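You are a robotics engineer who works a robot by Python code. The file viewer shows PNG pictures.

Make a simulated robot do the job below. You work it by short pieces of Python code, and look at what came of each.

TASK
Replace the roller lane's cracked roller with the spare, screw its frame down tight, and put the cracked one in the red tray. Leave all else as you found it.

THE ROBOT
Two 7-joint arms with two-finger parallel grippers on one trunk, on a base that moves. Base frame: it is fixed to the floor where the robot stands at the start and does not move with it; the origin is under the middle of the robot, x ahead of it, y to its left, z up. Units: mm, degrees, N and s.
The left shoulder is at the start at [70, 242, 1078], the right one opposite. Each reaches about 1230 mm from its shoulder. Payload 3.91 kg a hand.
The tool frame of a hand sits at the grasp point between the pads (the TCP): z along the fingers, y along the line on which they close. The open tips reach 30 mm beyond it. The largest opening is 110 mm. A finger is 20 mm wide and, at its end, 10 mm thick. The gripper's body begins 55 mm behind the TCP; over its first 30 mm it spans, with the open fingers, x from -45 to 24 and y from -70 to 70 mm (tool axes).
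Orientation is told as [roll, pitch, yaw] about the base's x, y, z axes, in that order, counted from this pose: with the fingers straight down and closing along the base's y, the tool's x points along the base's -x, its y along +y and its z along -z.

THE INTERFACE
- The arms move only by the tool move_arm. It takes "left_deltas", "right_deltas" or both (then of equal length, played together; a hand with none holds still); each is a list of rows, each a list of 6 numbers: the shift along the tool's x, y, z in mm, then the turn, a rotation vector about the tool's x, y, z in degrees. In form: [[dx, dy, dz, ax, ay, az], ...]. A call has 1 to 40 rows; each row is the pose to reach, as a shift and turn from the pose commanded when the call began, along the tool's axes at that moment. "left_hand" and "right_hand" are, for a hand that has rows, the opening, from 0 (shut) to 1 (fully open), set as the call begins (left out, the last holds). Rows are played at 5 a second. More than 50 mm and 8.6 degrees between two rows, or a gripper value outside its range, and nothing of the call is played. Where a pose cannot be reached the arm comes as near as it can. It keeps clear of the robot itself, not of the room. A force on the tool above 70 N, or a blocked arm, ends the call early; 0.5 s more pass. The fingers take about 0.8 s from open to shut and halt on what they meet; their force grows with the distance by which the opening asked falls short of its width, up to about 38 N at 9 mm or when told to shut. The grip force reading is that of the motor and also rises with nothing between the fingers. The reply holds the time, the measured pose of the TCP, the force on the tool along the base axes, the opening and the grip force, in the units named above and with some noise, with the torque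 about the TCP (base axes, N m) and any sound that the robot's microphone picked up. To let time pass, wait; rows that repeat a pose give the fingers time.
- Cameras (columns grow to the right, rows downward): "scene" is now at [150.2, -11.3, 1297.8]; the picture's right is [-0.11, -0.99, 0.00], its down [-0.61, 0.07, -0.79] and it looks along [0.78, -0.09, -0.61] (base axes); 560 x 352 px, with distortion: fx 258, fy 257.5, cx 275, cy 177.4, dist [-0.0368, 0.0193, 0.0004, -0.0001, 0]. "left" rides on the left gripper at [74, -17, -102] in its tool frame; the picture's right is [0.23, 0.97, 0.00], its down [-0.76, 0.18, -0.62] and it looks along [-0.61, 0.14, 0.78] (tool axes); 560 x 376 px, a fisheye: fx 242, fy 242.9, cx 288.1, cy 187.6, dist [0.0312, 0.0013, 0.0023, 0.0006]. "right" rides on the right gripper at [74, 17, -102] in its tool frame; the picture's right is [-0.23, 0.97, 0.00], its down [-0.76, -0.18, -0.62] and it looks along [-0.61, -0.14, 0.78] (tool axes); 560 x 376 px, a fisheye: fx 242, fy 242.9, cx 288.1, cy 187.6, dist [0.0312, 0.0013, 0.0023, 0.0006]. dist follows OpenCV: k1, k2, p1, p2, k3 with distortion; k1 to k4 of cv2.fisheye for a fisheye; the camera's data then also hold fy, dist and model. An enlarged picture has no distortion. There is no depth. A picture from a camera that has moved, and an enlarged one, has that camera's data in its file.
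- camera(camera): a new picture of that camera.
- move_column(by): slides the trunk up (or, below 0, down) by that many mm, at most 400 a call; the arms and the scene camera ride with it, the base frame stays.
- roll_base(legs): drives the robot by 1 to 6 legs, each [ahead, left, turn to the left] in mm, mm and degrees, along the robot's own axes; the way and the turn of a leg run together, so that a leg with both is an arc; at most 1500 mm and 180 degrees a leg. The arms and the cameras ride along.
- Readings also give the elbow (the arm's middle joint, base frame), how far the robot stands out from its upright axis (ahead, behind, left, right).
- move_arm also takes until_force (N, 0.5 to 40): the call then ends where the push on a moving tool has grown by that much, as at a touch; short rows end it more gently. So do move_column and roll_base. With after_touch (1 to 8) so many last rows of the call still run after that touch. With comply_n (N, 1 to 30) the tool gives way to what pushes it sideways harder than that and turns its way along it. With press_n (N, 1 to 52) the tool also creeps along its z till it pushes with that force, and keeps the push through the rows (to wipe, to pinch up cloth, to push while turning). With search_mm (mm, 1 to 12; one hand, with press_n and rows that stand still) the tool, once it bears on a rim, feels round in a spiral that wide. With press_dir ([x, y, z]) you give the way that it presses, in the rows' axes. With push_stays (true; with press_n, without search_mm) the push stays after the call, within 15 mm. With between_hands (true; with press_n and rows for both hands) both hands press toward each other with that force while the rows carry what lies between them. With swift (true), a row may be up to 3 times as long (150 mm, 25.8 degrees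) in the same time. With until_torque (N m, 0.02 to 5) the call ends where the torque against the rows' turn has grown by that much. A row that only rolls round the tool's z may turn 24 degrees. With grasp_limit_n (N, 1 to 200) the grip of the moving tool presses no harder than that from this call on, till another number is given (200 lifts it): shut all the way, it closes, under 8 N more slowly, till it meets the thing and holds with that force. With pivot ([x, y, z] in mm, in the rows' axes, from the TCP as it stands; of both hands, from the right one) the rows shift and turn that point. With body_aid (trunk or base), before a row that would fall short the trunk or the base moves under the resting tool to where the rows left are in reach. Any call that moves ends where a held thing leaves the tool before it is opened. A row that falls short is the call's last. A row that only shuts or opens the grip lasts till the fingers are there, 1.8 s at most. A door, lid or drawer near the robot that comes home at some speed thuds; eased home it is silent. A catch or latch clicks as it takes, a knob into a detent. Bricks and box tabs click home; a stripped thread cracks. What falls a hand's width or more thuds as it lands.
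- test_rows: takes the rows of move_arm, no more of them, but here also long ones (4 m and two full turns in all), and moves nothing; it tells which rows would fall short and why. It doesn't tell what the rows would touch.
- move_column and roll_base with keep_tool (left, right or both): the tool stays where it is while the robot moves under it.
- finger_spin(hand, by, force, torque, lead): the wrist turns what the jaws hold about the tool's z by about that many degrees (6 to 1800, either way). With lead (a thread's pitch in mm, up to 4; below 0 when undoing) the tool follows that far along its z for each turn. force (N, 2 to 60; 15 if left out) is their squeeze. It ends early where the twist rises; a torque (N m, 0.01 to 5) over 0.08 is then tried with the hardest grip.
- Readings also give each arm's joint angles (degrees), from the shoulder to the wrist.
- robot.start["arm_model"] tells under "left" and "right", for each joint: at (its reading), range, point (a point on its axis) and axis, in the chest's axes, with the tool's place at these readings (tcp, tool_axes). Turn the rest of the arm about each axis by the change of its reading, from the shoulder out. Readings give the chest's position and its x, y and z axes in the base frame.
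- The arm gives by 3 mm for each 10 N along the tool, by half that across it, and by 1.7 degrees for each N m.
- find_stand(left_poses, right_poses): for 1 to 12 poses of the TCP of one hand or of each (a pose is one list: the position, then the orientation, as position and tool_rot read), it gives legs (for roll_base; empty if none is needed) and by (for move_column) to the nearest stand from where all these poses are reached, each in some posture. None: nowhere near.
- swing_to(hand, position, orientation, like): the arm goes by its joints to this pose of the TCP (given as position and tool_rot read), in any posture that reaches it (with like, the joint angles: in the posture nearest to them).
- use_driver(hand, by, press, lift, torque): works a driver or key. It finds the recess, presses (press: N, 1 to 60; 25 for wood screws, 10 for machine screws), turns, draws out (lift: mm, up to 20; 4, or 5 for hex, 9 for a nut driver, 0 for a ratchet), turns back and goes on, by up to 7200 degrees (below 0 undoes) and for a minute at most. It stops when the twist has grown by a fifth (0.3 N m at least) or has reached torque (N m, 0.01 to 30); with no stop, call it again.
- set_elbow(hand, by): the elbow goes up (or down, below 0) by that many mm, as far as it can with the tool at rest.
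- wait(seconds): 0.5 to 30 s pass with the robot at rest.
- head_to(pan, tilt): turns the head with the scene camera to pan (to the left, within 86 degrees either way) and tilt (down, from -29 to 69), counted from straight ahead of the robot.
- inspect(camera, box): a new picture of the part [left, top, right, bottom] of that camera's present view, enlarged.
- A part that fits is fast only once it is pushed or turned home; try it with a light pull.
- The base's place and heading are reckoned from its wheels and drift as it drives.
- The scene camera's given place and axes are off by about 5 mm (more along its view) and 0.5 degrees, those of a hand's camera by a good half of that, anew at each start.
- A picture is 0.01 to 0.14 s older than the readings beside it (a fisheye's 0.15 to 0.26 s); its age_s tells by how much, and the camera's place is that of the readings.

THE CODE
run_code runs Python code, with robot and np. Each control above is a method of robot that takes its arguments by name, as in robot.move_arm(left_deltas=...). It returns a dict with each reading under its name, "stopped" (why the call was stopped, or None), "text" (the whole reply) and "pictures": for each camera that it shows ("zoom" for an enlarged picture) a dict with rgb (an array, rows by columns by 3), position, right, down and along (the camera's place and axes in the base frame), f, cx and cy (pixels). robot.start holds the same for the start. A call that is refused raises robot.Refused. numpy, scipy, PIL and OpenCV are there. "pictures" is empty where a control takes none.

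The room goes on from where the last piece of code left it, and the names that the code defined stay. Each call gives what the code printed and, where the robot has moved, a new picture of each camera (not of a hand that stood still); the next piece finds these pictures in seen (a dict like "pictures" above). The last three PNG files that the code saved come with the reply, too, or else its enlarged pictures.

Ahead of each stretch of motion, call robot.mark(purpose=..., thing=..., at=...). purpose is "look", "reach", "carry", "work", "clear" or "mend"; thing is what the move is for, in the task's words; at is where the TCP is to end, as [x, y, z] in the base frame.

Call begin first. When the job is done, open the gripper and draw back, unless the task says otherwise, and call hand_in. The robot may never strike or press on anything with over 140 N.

Request:
begin()

```text
The code runs in /workdir/runs/start0.
time: 0.0
left_position: [591.7, 245.5, 1050.1]
left_tool_rot: [0.0, 0.1, 0.0]
left_ft_force: [0.1, -0.8, 0.1]
left_moment: [0.0, 0.0, 0.01]
left_opening: 110.1
left_grasp_force: 0.1
left_joint angles: [80.1, 55.1, -56.9, 126.2, -79.8, 113.3, -108.5]
left_elbow: [402.8, 668.9, 1037.6]
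right_position: [758.2, -478.7, 1046.9]
right_tool_rot: [0.0, 0.1, 0.0]
right_ft_force: [-0.4, 0.4, 0.3]
right_moment: [-0.01, 0.0, 0.01]
right_opening: 110.1
right_grasp_force: 0.2
right_joint angles: [76.3, 61.1, -53.0, 98.4, -93.5, 115.2, -145.7]
right_elbow: [354.7, -699.3, 1031.7]
trunk travel left (down, up): [-523.0, 417.0]
robot x, y, heading: [2.3, 0.4, 0.1]
stands out: [825.0, 270.0, 759.0, 797.0]
chest position: [9.9, -0.7, 1076.9]
chest axes: [[1.0, 0.0, -0.0087], [0.0, 1.0, 0.0009], [0.0087, -0.0009, 1.0]]
head pan, tilt: [-6.5, 37.4]
at 0 s; pictures: scene, right, left
```

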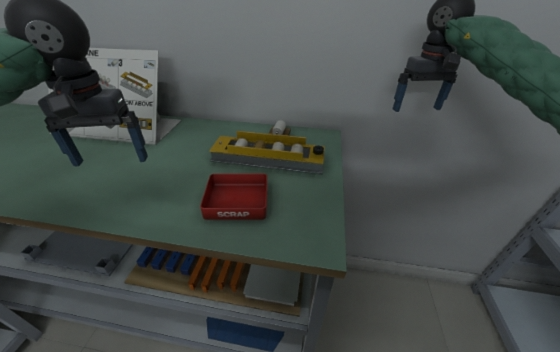

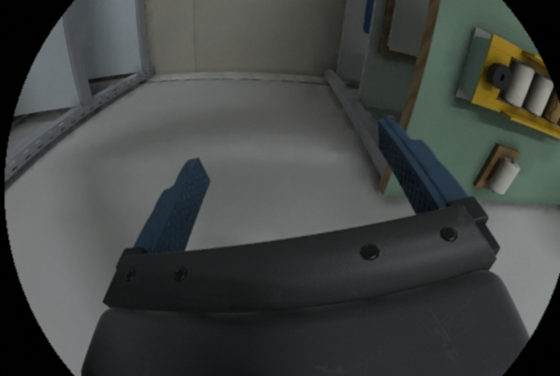

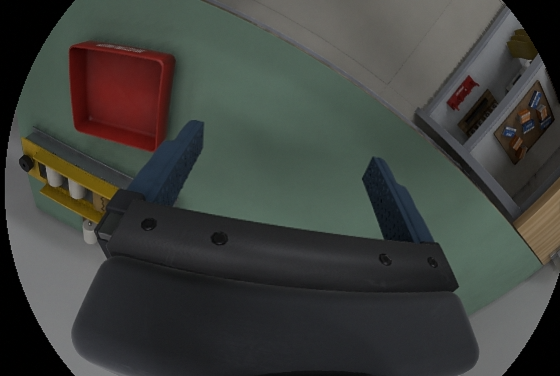

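```python
from PIL import Image
import json
def sv(p,name): Image.fromarray(p['rgb']).save(name)
r=robot.inspect(camera="scene", box=[200,110,340,190]); sv(r['pictures']['zoom'],'a.png'); z1=r['pictures']['zoom']
print({k:v for k,v in z1.items() if k!='rgb'}, z1['rgb'].shape)
r=robot.inspect(camera="scene", box=[50,40,190,150]); sv(r['pictures']['zoom'],'b.png')
r=robot.inspect(camera="right", box=[440,10,560,210]); sv(r['pictures']['zoom'],'c.png')
print(robot.start.keys())
print({k:v for k,v in robot.start['pictures']['scene'].items() if k!='rgb'})
print({k:v for k,v in robot.start['pictures']['right'].items() if k!='rgb'})
print(robot.start['arm_model'])
```

```text
{'position': array([ 150.2,  -11.3, 1297.8]), 'right': array([-1.128e-01, -9.936e-01,  1.000e-04]), 'down': array([-0.6105,  0.0693, -0.789 ]), 'along': array([ 0.784 , -0.089 , -0.6144]), 'f': 1026.9, 'cx': 299.9, 'cy': 284.8, 'age_s': 0.086} (350, 560, 3)
dict_keys(['stopped', 'text', 'time', 'left_position', 'left_tool_rot', 'left_ft_force', 'left_moment', 'left_opening', 'left_grasp_force', 'left_joint angles', 'left_elbow', 'right_position', 'right_tool_rot', 'right_ft_force', 'right_moment', 'right_opening', 'right_grasp_force', 'right_joint angles', 'right_elbow', 'trunk travel left (down, up)', 'robot x, y, heading', 'stands out', 'chest position', 'chest axes', 'head pan, tilt', 'pictures', 'arm_model'])
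{'position': array([ 150.2,  -11.3, 1297.8]), 'right': array([-1.128e-01, -9.936e-01,  1.000e-04]), 'down': array([-0.6105,  0.0693, -0.789 ]), 'along': array([ 0.784 , -0.089 , -0.6144]), 'f': 258.0, 'cx': 275.0, 'cy': 177.4, 'fy': 257.5, 'dist': array([-0.0368,  0.0193,  0.0004, -0.0001,  0.    ]), 'model': 'radial', 'age_s': 0.086}
{'position': array([ 684.4, -461.3, 1150.1]), 'right': array([0.2259, 0.9742, 0.0016]), 'down': array([ 0.7624, -0.1778,  0.6221]), 'along': array([ 0.6064, -0.1394, -0.7829]), 'f': 242.0, 'cx': 288.1, 'cy': 187.6, 'fy': 242.9, 'dist': array([0.0312, 0.0013, 0.0023, 0.0006]), 'model': 'fisheye', 'age_s': 0.181}
{'left': {'at': [80.12, 55.11, -56.85, 126.23, -79.79, 113.29, -108.46], 'range': [[-66.0, 170.0], [-23.0, 147.0], [-147.0, 147.0], [2.0, 144.0], [-164.0, 164.0], [-115.0, 115.0], [-172.0, 172.0]], 'point': [[60.7, 156.9, 1.1], [60.7, 243.5, 1.0], [152.2, 376.6, -14.2], [394.3, 669.3, -33.9], [473.6, 544.2, 36.6], [570.3, 248.6, 172.7], [571.2, 248.6, 117.7]], 'axis': [[0.0, -1.0, 0.0009], [0.1631, 0.0009, 0.9866], [-0.5644, -0.8201, 0.0941], [0.3059, -0.3136, -0.8989], [-0.2849, 0.8708, -0.4008], [0.9483, 0.3171, 0.015], [-0.0161, 0.0008, 0.9999]], 'slides': [False, False, False, False, False, False, False], 'tcp': [573.3, 248.5, -17.3], 'tool_axes': [[-0.9999, -0.0006, -0.0161], [-0.0005, 1.0, -0.0009], [0.0161, -0.0008, -0.9999]]}, 'right': {'at': [76.34, 61.15, -53.0, 98.44, -93.55, 115.25, -145.72], 'range': [[-66.0, 170.0], [-23.0, 147.0], [-147.0, 147.0], [2.0, 144.0], [-164.0, 164.0], [-115.0, 115.0], [-172.0, 172.0]], 'point': [[60.7, -154.9, 1.4], [60.7, -241.5, 1.5], [136.9, -383.6, -16.2], [345.2, -700.9, -41.7], [485.1, -649.4, 26.6], [736.4, -476.2, 175.2], [737.3, -476.3, 120.2]], 'axis': [[0.0, -1.0, 0.0009], [-0.2277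, -0.0009, -0.9737], [0.4699, -0.876, -0.1091], [-0.3314, -0.2896, 0.8979], [0.7403, 0.5102, 0.4378], [-0.5633, 0.8262, -0.0104], [0.0162, -0.0015, -0.9999]], 'slides': [False, False, False, False, False, False, False], 'tcp': [739.5, -476.5, -14.8], 'tool_axes': [[-0.9999, -0.0002, -0.0162], [-0.0001, 1.0, -0.0015], [0.0162, -0.0015, -0.9999]]}}
at 0 s; pictures: a.png, b.png, c.png
```

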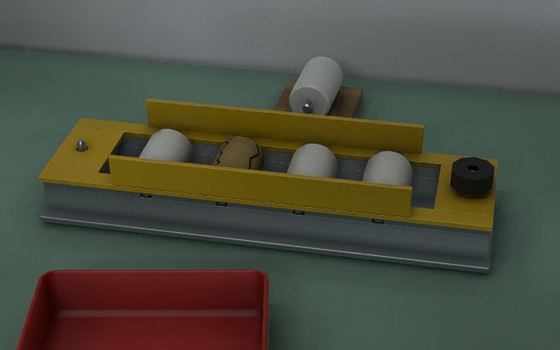

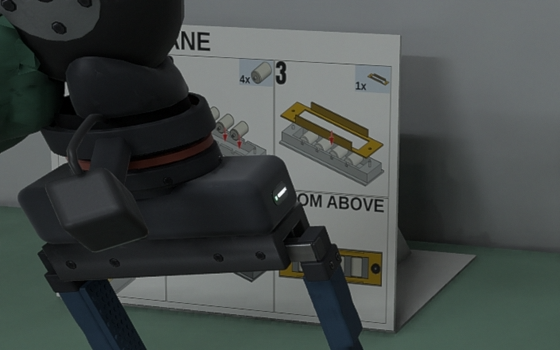

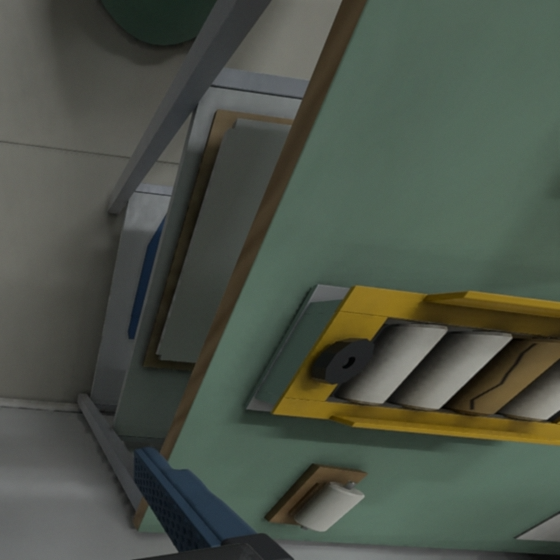

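```python
def zoom(cam,box,name=None):
    p=robot.inspect(camera=cam, box=box)['pictures']['zoom']
    if name: sv(p,name)
    return p
zs1=zoom("scene",[205,125,265,170],'a.png')
zs2=zoom("scene",[280,135,335,180],'b.png')
zs3=zoom("scene",[255,112,305,152],'c.png')
```

```text
at 0 s; pictures: a.png, b.png, c.png
```

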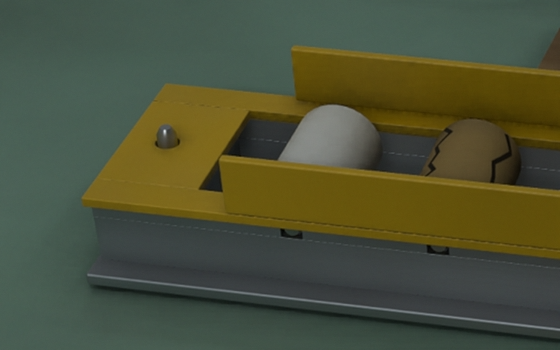

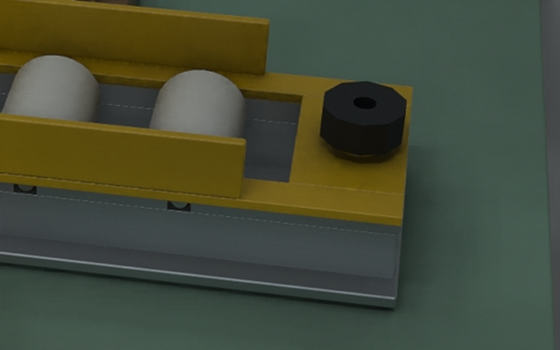

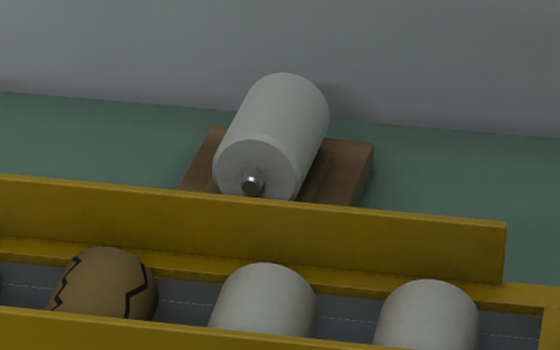

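```python
zl1=zoom("left",[10,110,150,260],'a.png')
zr1=zoom("right",[450,20,560,140],'b.png')
zc=zoom("scene",[100,50,165,145],'c.png')
```

```text
at 0 s; pictures: a.png, b.png, c.png
```

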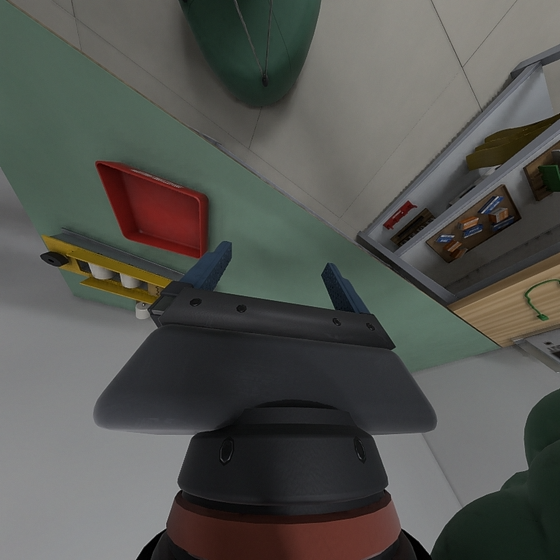

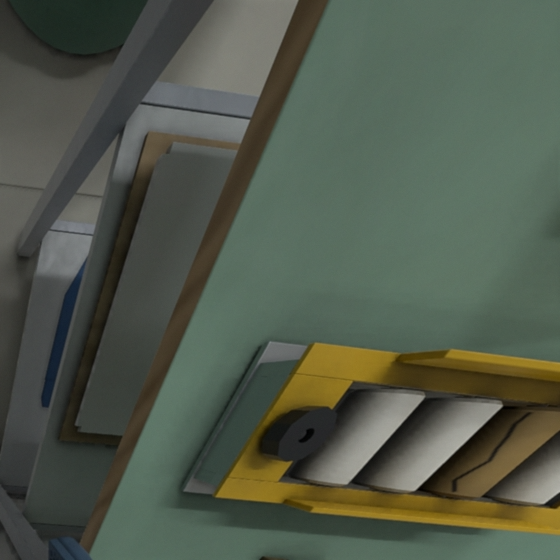

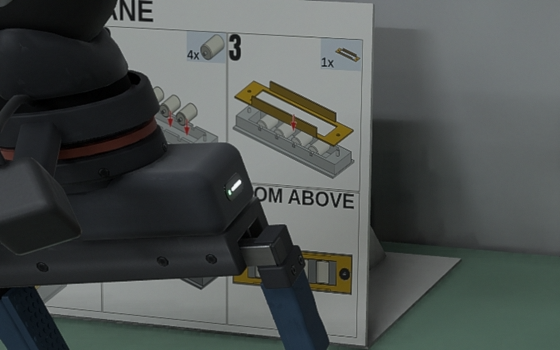

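```python
import cv2
from scipy.spatial.transform import Rotation as Rot
np.set_printoptions(precision=2,suppress=True,linewidth=150)
def ray(p,uv):
    u,v=uv
    x=(u-p['cx'])/p['f']; y=(v-p['cy'])/p.get('fy',p['f'])
    if 'dist' in p and p.get('model')=='fisheye':
        q=cv2.fisheye.undistortPoints(np.array([[[x,y]]],float),np.eye(3),np.array(p['dist'],float))[0,0]; x,y=q
    elif 'dist' in p:
        q=cv2.undistortPoints(np.array([[[x,y]]],float),np.eye(3),np.array(p['dist'],float))[0,0]; x,y=q
    d=np.array(p['along'])+x*np.array(p['right'])+y*np.array(p['down'])
    return np.array(p['position'],float), d/np.linalg.norm(d)
def proj(p,P):
    P=np.atleast_2d(np.array(P,float))-p['position']
    c=np.stack([P@p['right'],P@p['down'],P@p['along']],1)
    x=c[:,0]/c[:,2]; y=c[:,1]/c[:,2]
    if 'dist' in p and p.get('model')=='fisheye':
        r=np.hypot(c[:,0],c[:,1]); th=np.arctan2(r,c[:,2]); k=p['dist']
        td=th*(1+k[0]*th**2+k[1]*th**4+k[2]*th**6+k[3]*th**8)
        x=c[:,0]/r*td; y=c[:,1]/r*td
    elif 'dist' in p:
        k=p['dist']; r2=x*x+y*y; s=1+k[0]*r2+k[1]*r2**2+k[4]*r2**3
        x,y=x*s+2*k[2]*x*y+k[3]*(r2+2*x*x), y*s+k[2]*(r2+2*y*y)+2*k[3]*x*y
    return np.stack([x*p['f']+p['cx'],y*p.get('fy',p['f'])+p['cy']],1)
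def tri(*obs):
    A=np.zeros((3,3)); b=np.zeros(3); rs=[]
    for p,uv in obs:
        o,d=ray(p,uv); M=np.eye(3)-np.outer(d,d); A+=M; b+=M@o; rs.append((o,M))
    X=np.linalg.solve(A,b)
    return X, np.array([np.linalg.norm(M@(X-o)) for o,M in rs])
def onz(p,uv,z):
    o,d=ray(p,uv); return o+d*(z-o[2])/d[2]
print('nut top',tri((zs2,(364.5,103)),(zr1,(306,433))))
print('frame near right',tri((zs2,(403,217)),(zr1,(314,343))))
print('frame far right',tri((zs2,(413.5,87)),(zr1,(219,498))))
print('base near right',tri((zs2,(394,300)),(zr1,(268,342))))
print('near rail top right',tri((zs2,(245,140)),(zr1,(447,350))))
print('far rail top right',tri((zs2,(268,20)),(zr1,(313,513))))
L0=robot.start['pictures']['left']; S0=robot.start['pictures']['scene']; R0=robot.start['pictures']['right']
print('nut', tri((zs2,(364.5,103)),(zr1,(306,433)),(L0,(25,162))))
for p in (zl1,zr1): print({k:v for k,v in p.items() if k!='rgb'})
zl2=zoom("left",[50,20,200,170],'a.png')
zs4=zoom("scene",[190,165,280,225],'b.png')
zr2=zoom("right",[465,135,530,200],'c.png')
```

```text
nut top (array([ 766.08, -208.64,  907.06]), array([3.28, 3.28]))
frame near right (array([ 716.76, -212.49,  889.58]), array([3.31, 3.31]))
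frame far right (array([ 806.76, -239.36,  889.42]), array([1.4, 1.4]))
base near right (array([ 712.89, -212.63,  855.05]), array([3.79, 3.79]))
near rail top right (array([ 735.11, -156.83,  914.16]), array([3.24, 3.24]))
far rail top right (array([ 824.84, -182.85,  913.07]), array([1., 1.]))
nut (array([ 764.53, -208.94,  907.  ]), array([4.34, 2.45, 2.36]))
{'position': array([ 519.9,  228.6, 1152.1]), 'right': array([-0.23,  0.97, -0.  ]), 'down': array([0.76, 0.18, 0.62]), 'along': array([ 0.61,  0.14, -0.78]), 'f': 130.6, 'cx': 279.8, 'cy': 279.8, 'age_s': 0.183}
{'position': array([ 684.4, -461.3, 1150.1]), 'right': array([0.23, 0.97, 0.  ]), 'down': array([ 0.76, -0.18,  0.62]), 'along': array([ 0.61, -0.14, -0.78]), 'f': 292.6, 'cx': -67.6, 'cy': 627.3, 'age_s': 0.181}
at 0 s; pictures: a.png, b.png, c.png
```

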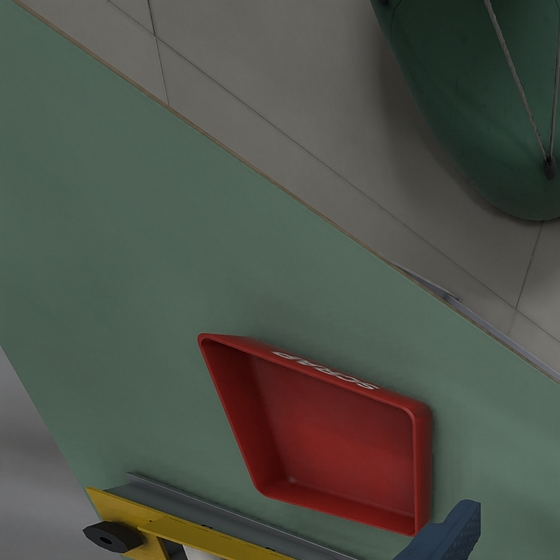

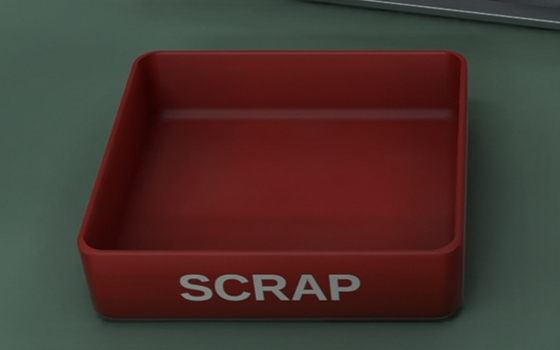

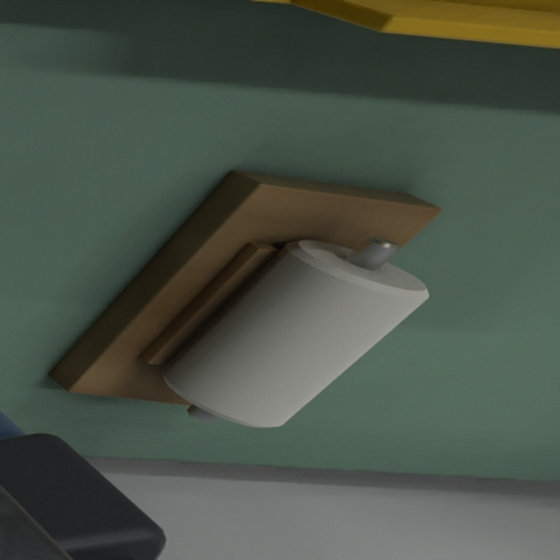

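```python
for n,p,uv,z in [('fr near left',zs1,(83,200),889.5),('fr far left',zs1,(165,84),889.5),('fr near right',zs2,(403,217),889.5),('fr far right',zs2,(413.5,87),889.5),
 ('pin hole',zs1,(167,143),889.5),('nut top',zs2,(364.5,103),907),('nut l',zs2,(321,103),907),('nut r',zs2,(406,103),907),
 ('near rail l',zs1,(220,157),913.5),('near rail r',zs2,(245,140),913.5),('far rail l',zs1,(292,47),913.5),('far rail r',zs2,(268,20),913.5),
 ('win far left',zs1,(250,110),889.5),('win near left',zs1,(199,190),889.5),('win far r',zs2,(303,95),889.5),('win near r',zs2,(289,183),889.5),
 ('tray nl',zs4,(78,252),885),('tray nr',zs4,(464,252),885),('tray fl',zs4,(138,51),885),('tray fr',zs4,(467,51),885),('tray bottom nl',zs4,(95,320),850),('tray bottom nr',zs4,(460,320),850),
 ('table nr',S0,(346,271),850),('table fr',S0,(342,128),850),('table near left',S0,(0,216),850),('table far left',S0,(20,106),850),('card r',S0,(156,143),850),('card r back',S0,(180,120),850),('card l',S0,(72,137),850)]:
    print(n,onz(p,uv,z))
print('spare near pin',tri((zs3,(251,184)),(zr2,(380,243))))
print('tray',tri((zs4,(464,252)),(zl2,(197,333))),tri((zs4,(78,252)),(zl2,(420,403))))
```

```text
fr near left [822.07 108.9  889.5 ]
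fr far left [911.51  82.52 889.5 ]
fr near right [ 721.57 -211.68  889.5 ]
fr far right [ 808.95 -239.17  889.5 ]
pin hole [862.02  79.07 889.5 ]
nut top [ 771.54 -208.22  907.  ]
nut l [ 773.37 -192.12  907.  ]
nut r [ 769.8  -223.59  907.  ]
near rail l [807.54  53.48 913.5 ]
near rail r [ 741.4  -156.46  913.5 ]
far rail l [892.41  27.08 913.5 ]
far rail r [ 825.96 -182.62  913.5 ]
win far left [885.22  46.46 889.5 ]
win near left [824.41  64.81 889.5 ]
win far r [ 807.92 -194.57  889.5 ]
win near r [ 747.7  -175.78  889.5 ]
tray nl [582.88 110.01 885.  ]
tray nr [565.93 -39.4  885.  ]
tray fl [712.15  97.67 885.  ]
tray fr [695.17 -52.09 885.  ]
tray bottom nl [579.47 109.05 850.  ]
tray bottom nr [562.93 -36.82 850.  ]
table nr [ 412.72 -179.37  850.  ]
table fr [ 994.87 -361.29  850.  ]
table near left [646.26 597.15 850.  ]
table far left [1373.86 1007.19  850.  ]
card r [959.73 308.96 850.  ]
card r back [1135.94  258.6   850.  ]
card l [1040.96  625.17  850.  ]
spare near pin (array([ 924.75, -105.8 ,  878.65]), array([2.24, 2.24]))
tray (array([563.5 , -40.29, 890.15]), array([2.26, 2.26])) (array([573.03, 107.94, 893.56]), array([0.83, 0.83]))
at 0 s; pictures: none, as the robot has not moved
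```

```python
R00=np.diag([-1.,1,-1])
def RM(rpy): return Rot.from_euler('xyz',rpy,degrees=True).as_matrix()@R00
def RPY(R): return Rot.from_matrix(R@R00.T).as_euler('xyz',degrees=True)
cmd={h:(np.array(robot.start[h+'_position'],float),RM(robot.start[h+'_tool_rot'])) for h in('left','right')}
last=robot.start
def sync(h,r=None):
    r=r or last
    cmd[h]=(np.array(r[h+'_position'],float),RM(r[h+'_tool_rot']))
def dense(p0,wps,blend):
    P=[np.array(p0,float)]+[np.array(w,float) for w in wps]
    out=[P[0]]
    for i in range(1,len(P)-1):
        a,b,c=P[i-1],P[i],P[i+1]
        la,lc=np.linalg.norm(b-a),np.linalg.norm(c-b)
        bl=blend[i-1] if hasattr(blend,'__len__') else blend
        s=b+(a-b)/la*min(bl,la*(0.95 if i==1 else .5)); e=b+(c-b)/lc*min(bl,lc*(0.95 if i==len(P)-2 else .5))
        out+=list(np.linspace(out[-1],s,20)[1:])
        out+=[(1-t)**2*s+2*t*(1-t)*b+t*t*e for t in np.linspace(0,1,20)[1:]]
    out+=list(np.linspace(out[-1],P[-1],20)[1:])
    out=np.array(out); s=np.r_[0,np.cumsum(np.linalg.norm(np.diff(out,axis=0),axis=1))]
    return out,s
def ease(n):
    v=np.minimum(1,np.minimum(np.arange(1,n+1),np.arange(n,0,-1))/2.5); return np.cumsum(v)/v.sum()
def plan(h,wps,rpy=None,n=None,v=40,w=7.5,blend=40,turn=(0,1)):
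    p0,Ra=cmd[h]; Rb=Ra if rpy is None else RM(rpy)
    D,s=dense(p0,wps,blend); rv=Rot.from_matrix(Ra.T@Rb).as_rotvec(degrees=True)
    def mk(n):
        rows=[]
        for t in ease(n):
            p=np.array([np.interp(t*s[-1],s,D[:,k]) for k in range(3)])
            tt=np.clip((t-turn[0])/(turn[1]-turn[0]),0,1)
            rows.append(list(Ra.T@(p-p0))+list(rv*tt))
        return np.array(rows)
    if n is None:
        for n in range(1,41):
            d=np.diff(np.vstack([np.zeros(6),mk(n)]),axis=0)
            if np.linalg.norm(d[:,:3],axis=1).max()<=v and np.linalg.norm(d[:,3:],axis=1).max()<=w: break
    return mk(n),(np.array(wps[-1],float),Rb)
def show(r,hs=('left','right')):
    print('t',r['time'],'stopped',r['stopped'], {k:r[k] for k in r if 'sound' in k})
    for h in hs:
        if h+'_position' in r: print(h,r[h+'_position'],r[h+'_tool_rot'],'F',r[h+'_ft_force'],'M',r[h+'_moment'],'open',r[h+'_opening'],r[h+'_grasp_force'],'q',r[h+'_joint angles'])
def go(left=None,right=None,test=False,**kw):
    global last
    sp={h:d for h,d in(('left',left),('right',right)) if d}
    op={h:d.pop('open',None) for h,d in sp.items()}
    n=max(len(plan(h,**d)[0]) for h,d in sp.items())
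    args={}; ends={}
    for h,d in sp.items():
        d=dict(d); d['n']=n
        rows,ends[h]=plan(h,**d); args[h+'_deltas']=rows.tolist()
    if test:
        print(n,robot.test_rows(**args)['text']); return
    for h in sp:
        if op[h] is not None: args[h+'_hand']=op[h]/110
    r=robot.move_arm(**args,**kw); last=r
    for h in sp:
        if r['stopped']: sync(h,r)
        else: cmd[h]=ends[h]
    show(r,sp.keys()); return r
go(left=dict(wps=[[850,70,1020]],rpy=[0,0,72.6]),right=dict(wps=[[767,-208,985]],rpy=[0,0,-45]),test=True)
print(robot.find_stand(left_poses=[[815,-65,925,0,0,72.6],[850,200,1000,0,0,72.6]],right_poses=[[767,-208,922,0,0,-45],[955,-115,890,0,0,-17],[823,-37,900,0,0,-17],[635,30,890,0,0,-17],[650,-140,885,0,0,-17]]))
```

```text
12 every row is in reach
{'stopped': None, 'text': 'legs: [[75.0, 0.0, 0.0]]\nby: 0.0', 'legs': [[75.0, 0.0, 0.0]], 'by': 0.0, 'pictures': {}}
at 0 s; pictures: scene
```

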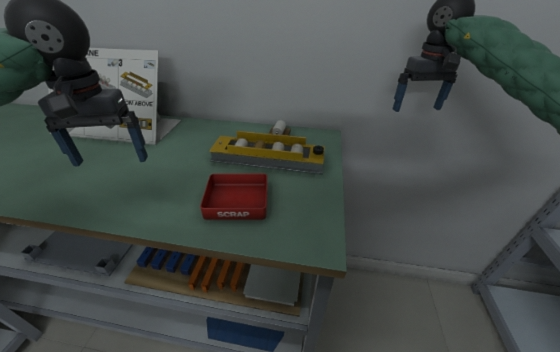

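```python
for p,y in [([767,-208,922],-45),([955,-115,890],-17),([960,-115,980],-17),([823,-37,900],-17),([835,-37,980],-17),([635,30,890],-17),([635,30,970],-17),([650,-140,885],-17)]:
    print(p,end=' '); go(right=dict(wps=[p],rpy=[0,0,y]),test=True)
    print('   ',robot.find_stand(right_poses=[p+[0,0,y]])['text'].replace('\n',' '))
for p,y in [([815,-65,925],72.6),([815,-65,1000],72.6),([850,200,1000],72.6)]:
    print(p,end=' '); go(left=dict(wps=[p],rpy=[0,0,y]),test=True)
    print('   ',robot.find_stand(left_poses=[p+[0,0,y]])['text'].replace('\n',' '))
zb=zoom("left",[0,0,560,376],'a.png')
zb2=zoom("right",[0,0,560,376],'b.png')
```

```text
[767, -208, 922] 10 every row is in reach
    legs: [] by: 0.0
[955, -115, 890] 13 every row is in reach
    legs: [[75.0, 0.0, 0.0]] by: 0.0
[960, -115, 980] 13 every row is in reach
    legs: [[75.0, 0.0, 0.0]] by: 0.0
[823, -37, 900] 14 every row is in reach
    legs: [] by: 0.0
[835, -37, 980] 13 every row is in reach
    legs: [] by: 0.0
[635, 30, 890] 16 every row is in reach
    legs: [] by: 0.0
[635, 30, 970] 15 every row is in reach
    legs: [] by: 0.0
[650, -140, 885] 12 every row is in reach
    legs: [] by: 0.0
[815, -65, 925] 12 every row is in reach
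    legs: [] by: 0.0
[815, -65, 1000] 12 every row is in reach
    legs: [] by: 0.0
[850, 200, 1000] 12 every row is in reach
    legs: [] by: 0.0
at 0 s; pictures: scene, a.png, b.png
```

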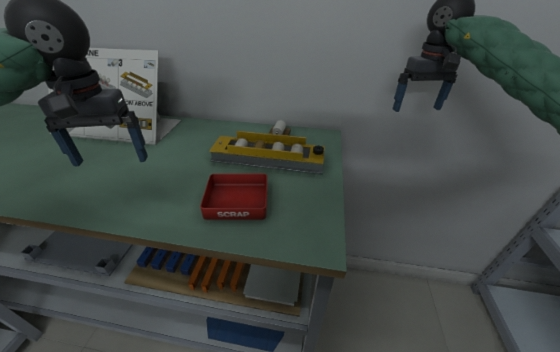

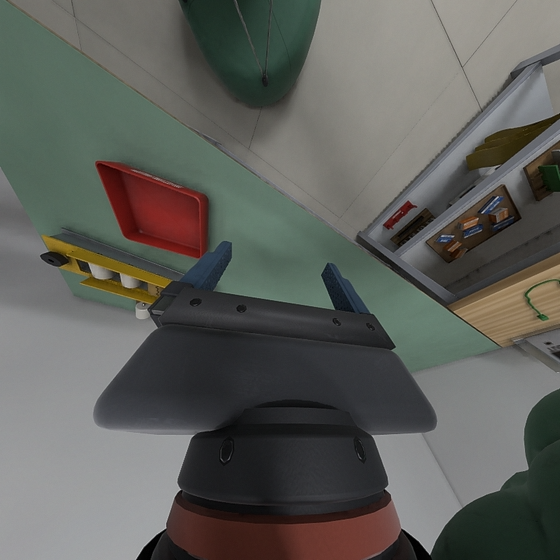

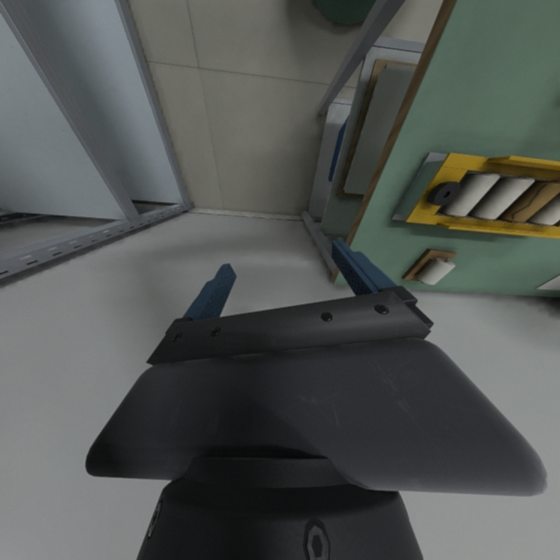

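```python
go(right=dict(wps=[[985,-125,990]],rpy=[0,0,-17]),test=True)
robot.mark(purpose="reach",thing="nut of the roller lane's frame",at=[767,-208,975])
r=go(left=dict(wps=[[840,90,1020]],rpy=[0,0,72.6]),right=dict(wps=[[767,-208,975]],rpy=[0,0,-45],open=55))
H1={k:robot.camera(camera=k)['pictures'][k] for k in('scene','left','right')}; r1=r
zc=zoom("scene",[45,40,175,150],'c.png')
```

```text
13 every row is in reach
t 3.6 stopped None {}
left [838.9, 91.1, 1020.4] [0.0, -0.2, 72.6] F [-0.1, -0.8, -0.1] M [0.0, -0.04, -0.02] open 110.1 0.0 q [94.5, 31.8, -81.2, 90.8, -86.6, 100.8, -47.8]
right [765.9, -207.8, 977.0] [0.1, -0.2, -44.7] F [0.2, -0.8, 0.1] M [-0.01, 0.05, 0.02] open 54.9 0.1 q [85.5, 45.6, -73.4, 105.3, -90.3, 103.4, -76.2]
at 4 s; pictures: scene, right, left, c.png
```

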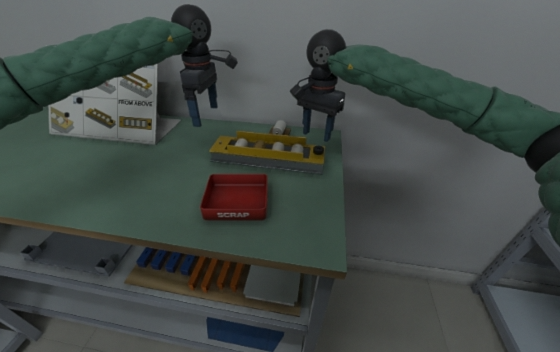

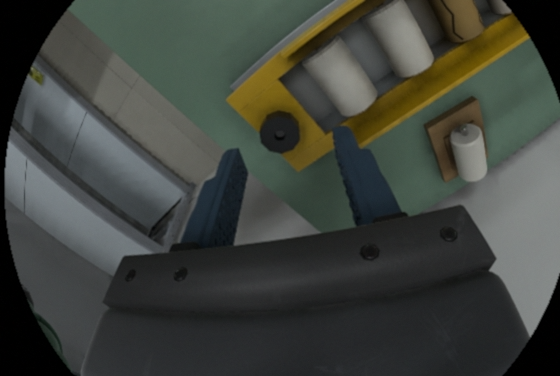

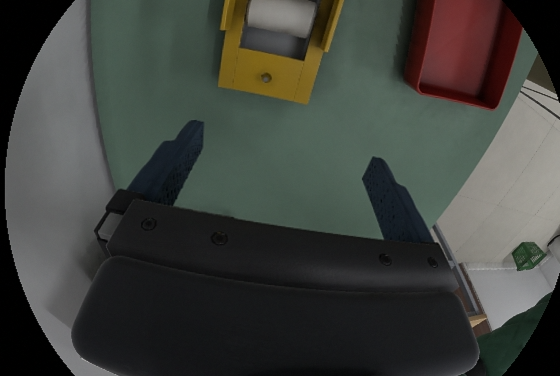

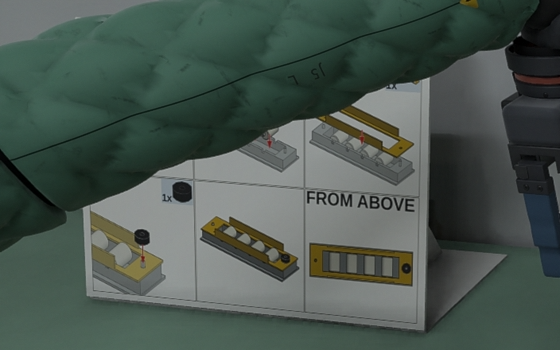

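```python
za=zoom("right",[220,70,340,180],'a.png')
zb=zoom("right",[300,0,520,190],'b.png')
zl=zoom("left",[205,0,350,120],'c.png')
for p in (za,zb,zl): print({k:v for k,v in p.items() if k!='rgb'})
print(r1['text'])
```

```text
{'position': array([ 725.4, -143.3, 1078.4]), 'right': array([0.85, 0.53, 0.  ]), 'down': array([ 0.41, -0.66,  0.63]), 'along': array([ 0.33, -0.53, -0.78]), 'f': 1025.8, 'cx': 319.2, 'cy': 570.7, 'age_s': 0.159}
{'position': array([ 725.4, -143.3, 1078.4]), 'right': array([0.85, 0.53, 0.  ]), 'down': array([ 0.41, -0.66,  0.63]), 'along': array([ 0.33, -0.53, -0.78]), 'f': 259.5, 'cx': 3.5, 'cy': 556.2, 'age_s': 0.159}
{'position': array([ 834.9,   15.1, 1122.5]), 'right': array([-1.  ,  0.08, -0.  ]), 'down': array([0.06, 0.78, 0.62]), 'along': array([ 0.05,  0.62, -0.78]), 'f': 734.0, 'cx': 323.7, 'cy': 748.4, 'age_s': 0.195}
time: 3.6
left_position: [838.9, 91.1, 1020.4]
left_tool_rot: [0.0, -0.2, 72.6]
left_ft_force: [-0.1, -0.8, -0.1]
left_moment: [0.0, -0.04, -0.02]
left_opening: 110.1
left_grasp_force: 0.0
left_joint angles: [94.5, 31.8, -81.2, 90.8, -86.6, 100.8, -47.8]
left_elbow: [547.6, 494.2, 1122.6]
right_position: [765.9, -207.8, 977.0]
right_tool_rot: [0.1, -0.2, -44.7]
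right_ft_force: [0.2, -0.8, 0.1]
right_moment: [-0.01, 0.05, 0.02]
right_opening: 54.9
right_grasp_force: 0.1
right_joint angles: [85.5, 45.6, -73.4, 105.3, -90.3, 103.4, -76.2]
right_elbow: [471.7, -600.1, 1055.1]
left joints allow a turn about the tool's z of: [120.0, -220.0]
right joints allow a turn about the tool's z of: [250.0, -90.0]
trunk travel left (down, up): [-523.0, 417.0]
robot x, y, heading: [2.3, 0.4, 0.1]
stands out: [909.0, 270.0, 583.0, 696.0]
chest position: [11.3, -0.2, 1077.9]
chest axes: [[0.9999, 0.0, -0.0107], [0.0, 1.0, 0.0009], [0.0107, -0.0009, 0.9999]]
head pan, tilt: [-6.5, 37.4]
at 4 s; pictures: a.png, b.png, c.png
```

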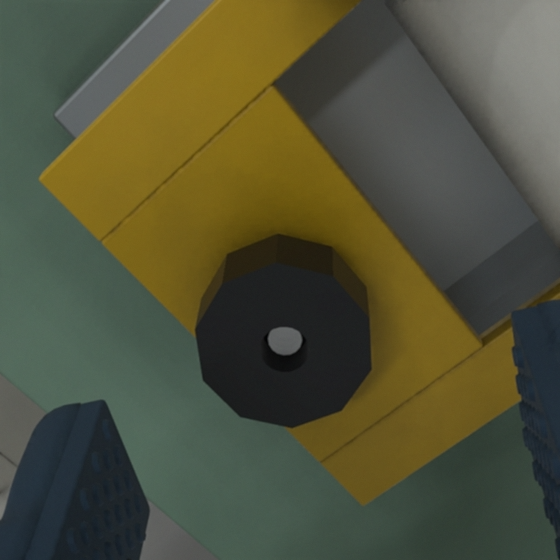

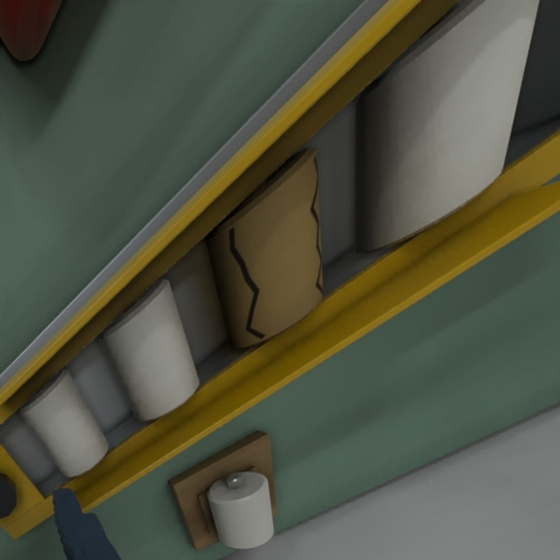

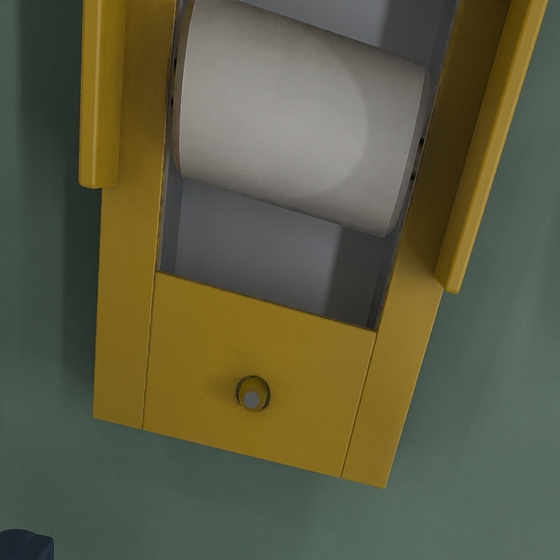

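```python
zf1=zoom("right",[180,140,290,250],'a.png')
zf2=zoom("right",[305,115,415,225],'b.png')
zf3=zoom("scene",[290,95,350,165],'c.png')
```

```text
at 4 s; pictures: a.png, b.png, c.png
```

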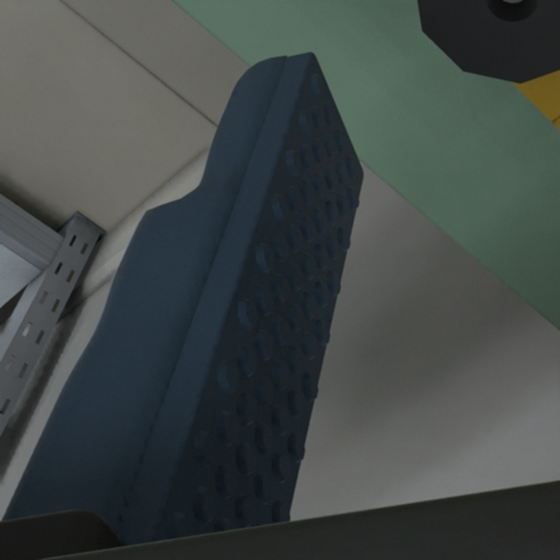

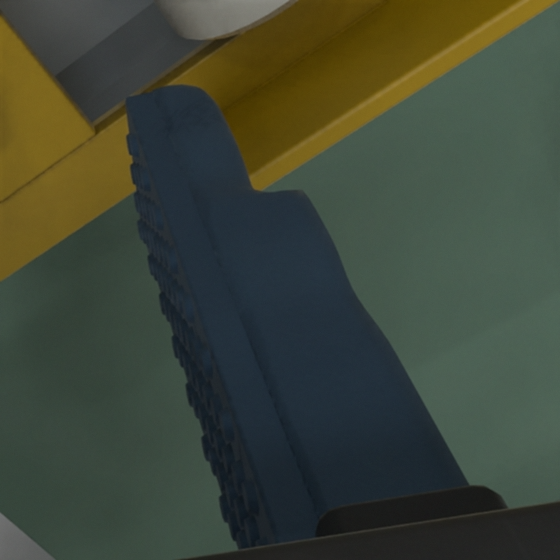

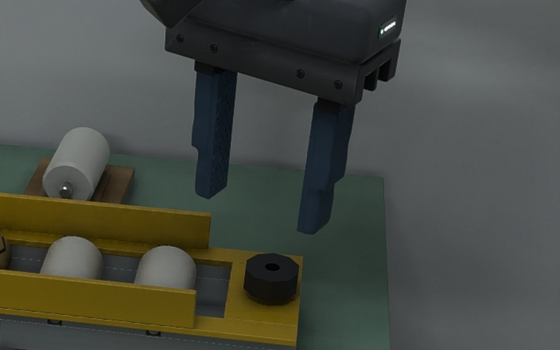

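```python
zg1=zoom("left",[125,110,225,210],'a.png')
zg2=zoom("left",[340,145,440,245],'b.png')
zg3=zoom("scene",[175,80,235,140],'c.png')
```

```text
at 4 s; pictures: a.png, b.png, c.png
```

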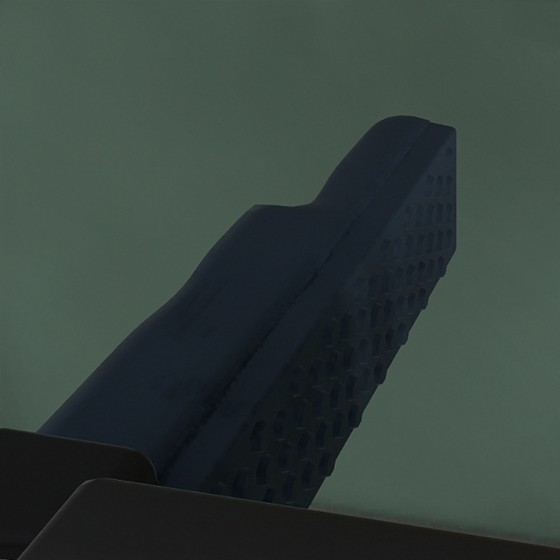

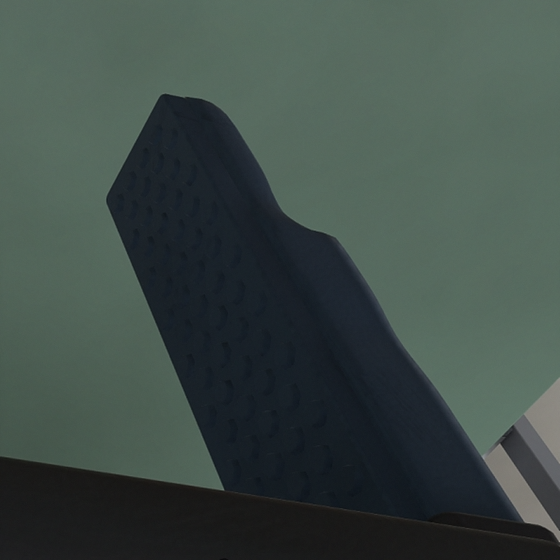

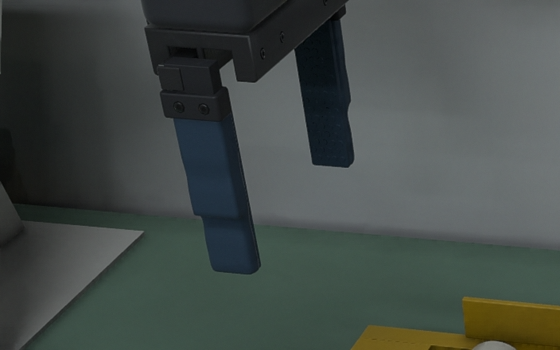

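```python
from scipy.optimize import least_squares
def corr(p,c):
    q=dict(p); A=np.stack([p['right'],p['down'],p['along']],1)
    q['position']=np.array(p['position'])+A@c[:3]
    A2=A@Rot.from_rotvec(c[3:],degrees=True).as_matrix()
    q['right'],q['down'],q['along']=A2.T; return q
def T(r,h,v): return np.array(r[h+'_position'])+RM(r[h+'_tool_rot'])@np.array(v,float)
par0=dict(cx=815,cy=-65,th=-17.4,zf=889.5,L=168,W=46,wl=132,ww=32,sp=150,zn=907,rl=110,zr=913.5,fw=9.7,fz=29.7,fo=0.3,rn=16,an=0)
prior=dict(fw=(9.7,.4),fz=(29.7,.4),fo=(.3,.4))
def LP(P,a,b,z):
    t=np.radians(P['th']); return np.array([P['cx']+a*np.cos(t)-b*np.sin(t),P['cy']+a*np.sin(t)+b*np.cos(t),z])
OBS=[]
def ob(cam,p,uv,fn,name='',s=1.5): OBS.append((cam,p,uv,fn,name,s))
def tip(r,h,sx,sy): return lambda P:T(r,h,[sx*P['fw'],sy*(r[h+'_opening']/2+P['fo']),P['fz']])
fc=lambda sa,sb:(lambda P:LP(P,sa*P['W'],sb*P['L'],P['zf']))
wc=lambda sa,sb:(lambda P:LP(P,sa*P['ww'],sb*P['wl'],P['zf']))
rc=lambda sa,sb:(lambda P:LP(P,sa*P['W'],sb*P['rl'],P['zr']))
nut=lambda P:LP(P,0,-P['sp'],P['zn']); pin=lambda P:LP(P,0,P['sp'],P['zf'])
ob('right',zf1,(313,53),tip(r1,'right',1,-1),'tip',3);ob('right',zf1,(363,170),tip(r1,'right',-1,-1),'tip',3);ob('right',zf2,(126,97),tip(r1,'right',1,1),'tip',3)
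ob('left',zg1,(455,127),tip(r1,'left',1,-1),'tip',3);ob('left',zg1,(456,250),tip(r1,'left',-1,-1),'tip',3);ob('left',zg2,(163,94),tip(r1,'left',1,1),'tip',3);ob('left',zg2,(107,200),tip(r1,'left',-1,1),'tip',3)
ob('scene',zf3,(211,198),tip(r1,'right',1,1),'stip',2);ob('scene',zf3,(226,187),tip(r1,'right',-1,1),'stip',2);ob('scene',zf3,(298,231),tip(r1,'right',1,-1),'stip',2)
ob('scene',zg3,(312,165),tip(r1,'left',-1,-1),'stip',2);ob('scene',zg3,(349,168),tip(r1,'left',1,-1),'stip',2)
for p,uv,f,n in [(zs1,(83,200),fc(-1,1),'fc'),(zs1,(165,84),fc(1,1),'fc'),(zs2,(403,217),fc(-1,-1),'fc'),(zs2,(413.5,87),fc(1,-1),'fc'),(zs1,(167,143),pin,'pin'),(zs2,(364.5,103),nut,'nut'),
  (zs1,(250,110),wc(1,1),'wc'),(zs1,(199,190),wc(-1,1),'wc'),(zs2,(303,95),wc(1,-1),'wc'),(zs2,(289,183),wc(-1,-1),'wc'),(zs1,(219,160),rc(-1,1),'rc'),(zs2,(244,143),rc(-1,-1),'rc'),(zs1,(294,45),rc(1,1),'rc'),(zs2,(269,18),rc(1,-1),'rc')]: ob('scene',p,uv,f,n,2)
for p,uv,f,n in [(zr1,(306,433),nut,'nut0'),(zr1,(314,343),fc(-1,-1),'fc0'),(zr1,(219,498),fc(1,-1),'fc0'),(za,(39,179),fc(-1,-1),'fc'),(za,(364,506),fc(1,-1),'fc'),(za,(273,86),wc(-1,-1),'wc'),(za,(482,344),wc(1,-1),'wc'),(za,(284.5,348.5),nut,'nut')]: ob('right',p,uv,f,n)
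for p,uv,f,n in [(zl,(93,418),fc(1,1),'fc'),(zl,(386,488),fc(-1,1),'fc'),(zl,(156,271),wc(1,1),'wc'),(zl,(377,331),wc(-1,1),'wc'),(zl,(253,394),pin,'pin')]: ob('left',p,uv,f,n)
CAMS=['scene','left','right']; CS={'scene':[5,5,8,.5,.5,.5],'left':[3,3,4,.3,.3,.3],'right':[3,3,4,.3,.3,.3]}
def fit(verbose=True):
    global PAR,CAL
    keys=list(par0)
    def un(x): return dict(zip(keys,x)),{c:x[len(keys)+6*i:len(keys)+6*i+6] for i,c in enumerate(CAMS)}
    def res(x):
        P,C=un(x); o=[]
        for cam,p,uv,fn,n,s in OBS: o+=list((proj(corr(p,C[cam]),fn(P))[0]-uv)/s)
        for c in CAMS: o+=list(C[c]/CS[c])
        for k in keys: o.append((P[k]-prior[k][0])/prior[k][1] if k in prior else (P[k]-par0[k])/100)
        return np.array(o)
    s=least_squares(res,np.r_[[par0[k] for k in keys],np.zeros(18)],loss='soft_l1',f_scale=2)
    PAR,CAL=un(s.x); sd=np.sqrt(np.diag(np.linalg.inv(s.jac.T@s.jac)))
    print({k:(round(float(PAR[k]),2),round(float(sd[i]),2)) for i,k in enumerate(keys)}); print(CAL)
    if verbose: print([(o[0][0]+o[4],(s.fun[2*i:2*i+2]*o[5]).round(1).tolist()) for i,o in enumerate(OBS)])
fit()
print('nut',nut(PAR),'pin',pin(PAR))
q=corr(za,CAL['right'])
V=np.array([onz(q,uv,PAR['zn']) for uv in [(196,330),(203,380),(240,417),(291,428),(341,411),(372,370),(369,317),(333,277),(277,264),(224,284)]])
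c=V.mean(0); print(c,np.linalg.norm(V-c,axis=1),np.degrees(np.arctan2(*(V-c)[:,1::-1].T))%36)
```

```text
{'cx': (811.91, 0.34), 'cy': (-76.52, 0.3), 'th': (-17.94, 0.11), 'zf': (890.31, 0.85), 'L': (167.08, 0.46), 'W': (45.7, 0.23), 'wl': (125.5, 0.4), 'ww': (30.67, 0.2), 'sp': (149.43, 0.44), 'zn': (908.08, 0.93), 'rl': (108.98, 0.49), 'zr': (914.4, 0.87), 'fw': (9.51, 0.17), 'fz': (29.68, 0.4), 'fo': (0.62, 0.27), 'rn': (16.0, 100.0), 'an': (0.0, 100.0)}
{'scene': array([ 3.85, -1.18,  2.02, -0.13,  0.56,  0.27]), 'left': array([ 1.  ,  0.15, -2.55, -0.08,  0.06,  0.21]), 'right': array([ 0.38, -0.62,  5.54,  0.08, -0.13,  0.08])}
[('rtip', [1.2, -1.8]), ('rtip', [1.1, 1.7]), ('rtip', [-2.9, 0.2]), ('ltip', [-0.7, 1.2]), ('ltip', [-1.7, -0.8]), ('ltip', [0.7, -0.0]), ('ltip', [0.8, -0.5]), ('sstip', [-1.5, 1.7]), ('sstip', [1.2, -0.1]), ('sstip', [-0.7, -0.2]), ('sstip', [0.4, -0.2]), ('sstip', [-1.2, -0.3]), ('sfc', [-1.3, -1.1]), ('sfc', [1.0, 0.3]), ('sfc', [-0.4, 0.2]), ('sfc', [-0.9, -0.6]), ('spin', [0.6, 0.4]), ('snut', [0.9, 0.2]), ('swc', [-0.3, 1.5]), ('swc', [-0.4, -0.5]), ('swc', [0.1, 0.4]), ('swc', [0.5, -1.3]), ('src', [0.6, -0.4]), ('src', [0.6, 0.2]), ('src', [0.3, 0.1]), ('src', [0.1, 0.0]), ('rnut0', [-0.0, 1.8]), ('rfc0', [1.0, -0.4]), ('rfc0', [-3.2, -1.5]), ('rfc', [-0.1, 0.3]), ('rfc', [-0.0, -0.1]), ('rwc', [0.1, -0.7]), ('rwc', [0.9, 0.5]), ('rnut', [-0.3, -0.0]), ('lfc', [0.2, -0.7]), ('lfc', [-0.5, 0.2]), ('lwc', [0.8, 0.2]), ('lwc', [-0.7, 0.6]), ('lpin', [0.7, -0.3])]
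nut [ 765.89 -218.68  908.08] pin [857.94  65.64 890.31]
[ 766.11 -218.91  908.08] [15.82 15.94 15.97 15.87 15.89 16.02 15.96 15.85 15.72 15.77] [17.93 17.57 17.67 17.01 17.45 17.82 18.9  17.85 17.37 17.23]
at 4 s; pictures: none, as the robot has not moved
```

```python
sync('right',r1); sync('left',r1)
robot.mark(purpose="reach",thing="nut of the roller lane's frame",at=[766,-218.8,924])
r=go(right=dict(wps=[[766,-218.8,955],[766,-218.8,924]],rpy=[0,0,-54.3],open=42,v=14,blend=15)); r2=r
za2=zoom("right",[235,110,345,220],'a.png')
zs5=zoom("scene",[290,125,345,175],'b.png')
print(proj(corr(za2,CAL['right']),nut(PAR)),proj(corr(za2,CAL['right']),T(r2,'right',[0,0,16])))
```

```text
t 5.5 stopped None {}
right [764.8, -217.9, 925.4] [0.0, 0.4, -54.6] F [0.9, 0.5, -0.5] M [0.0, -0.02, 0.01] open 41.9 0.0 q [81.9, 47.0, -74.5, 106.0, -93.0, 100.3, -67.6]
[[270.06 287.17]] [[263.54 284.29]]
at 6 s; pictures: scene, right, a.png, b.png
```

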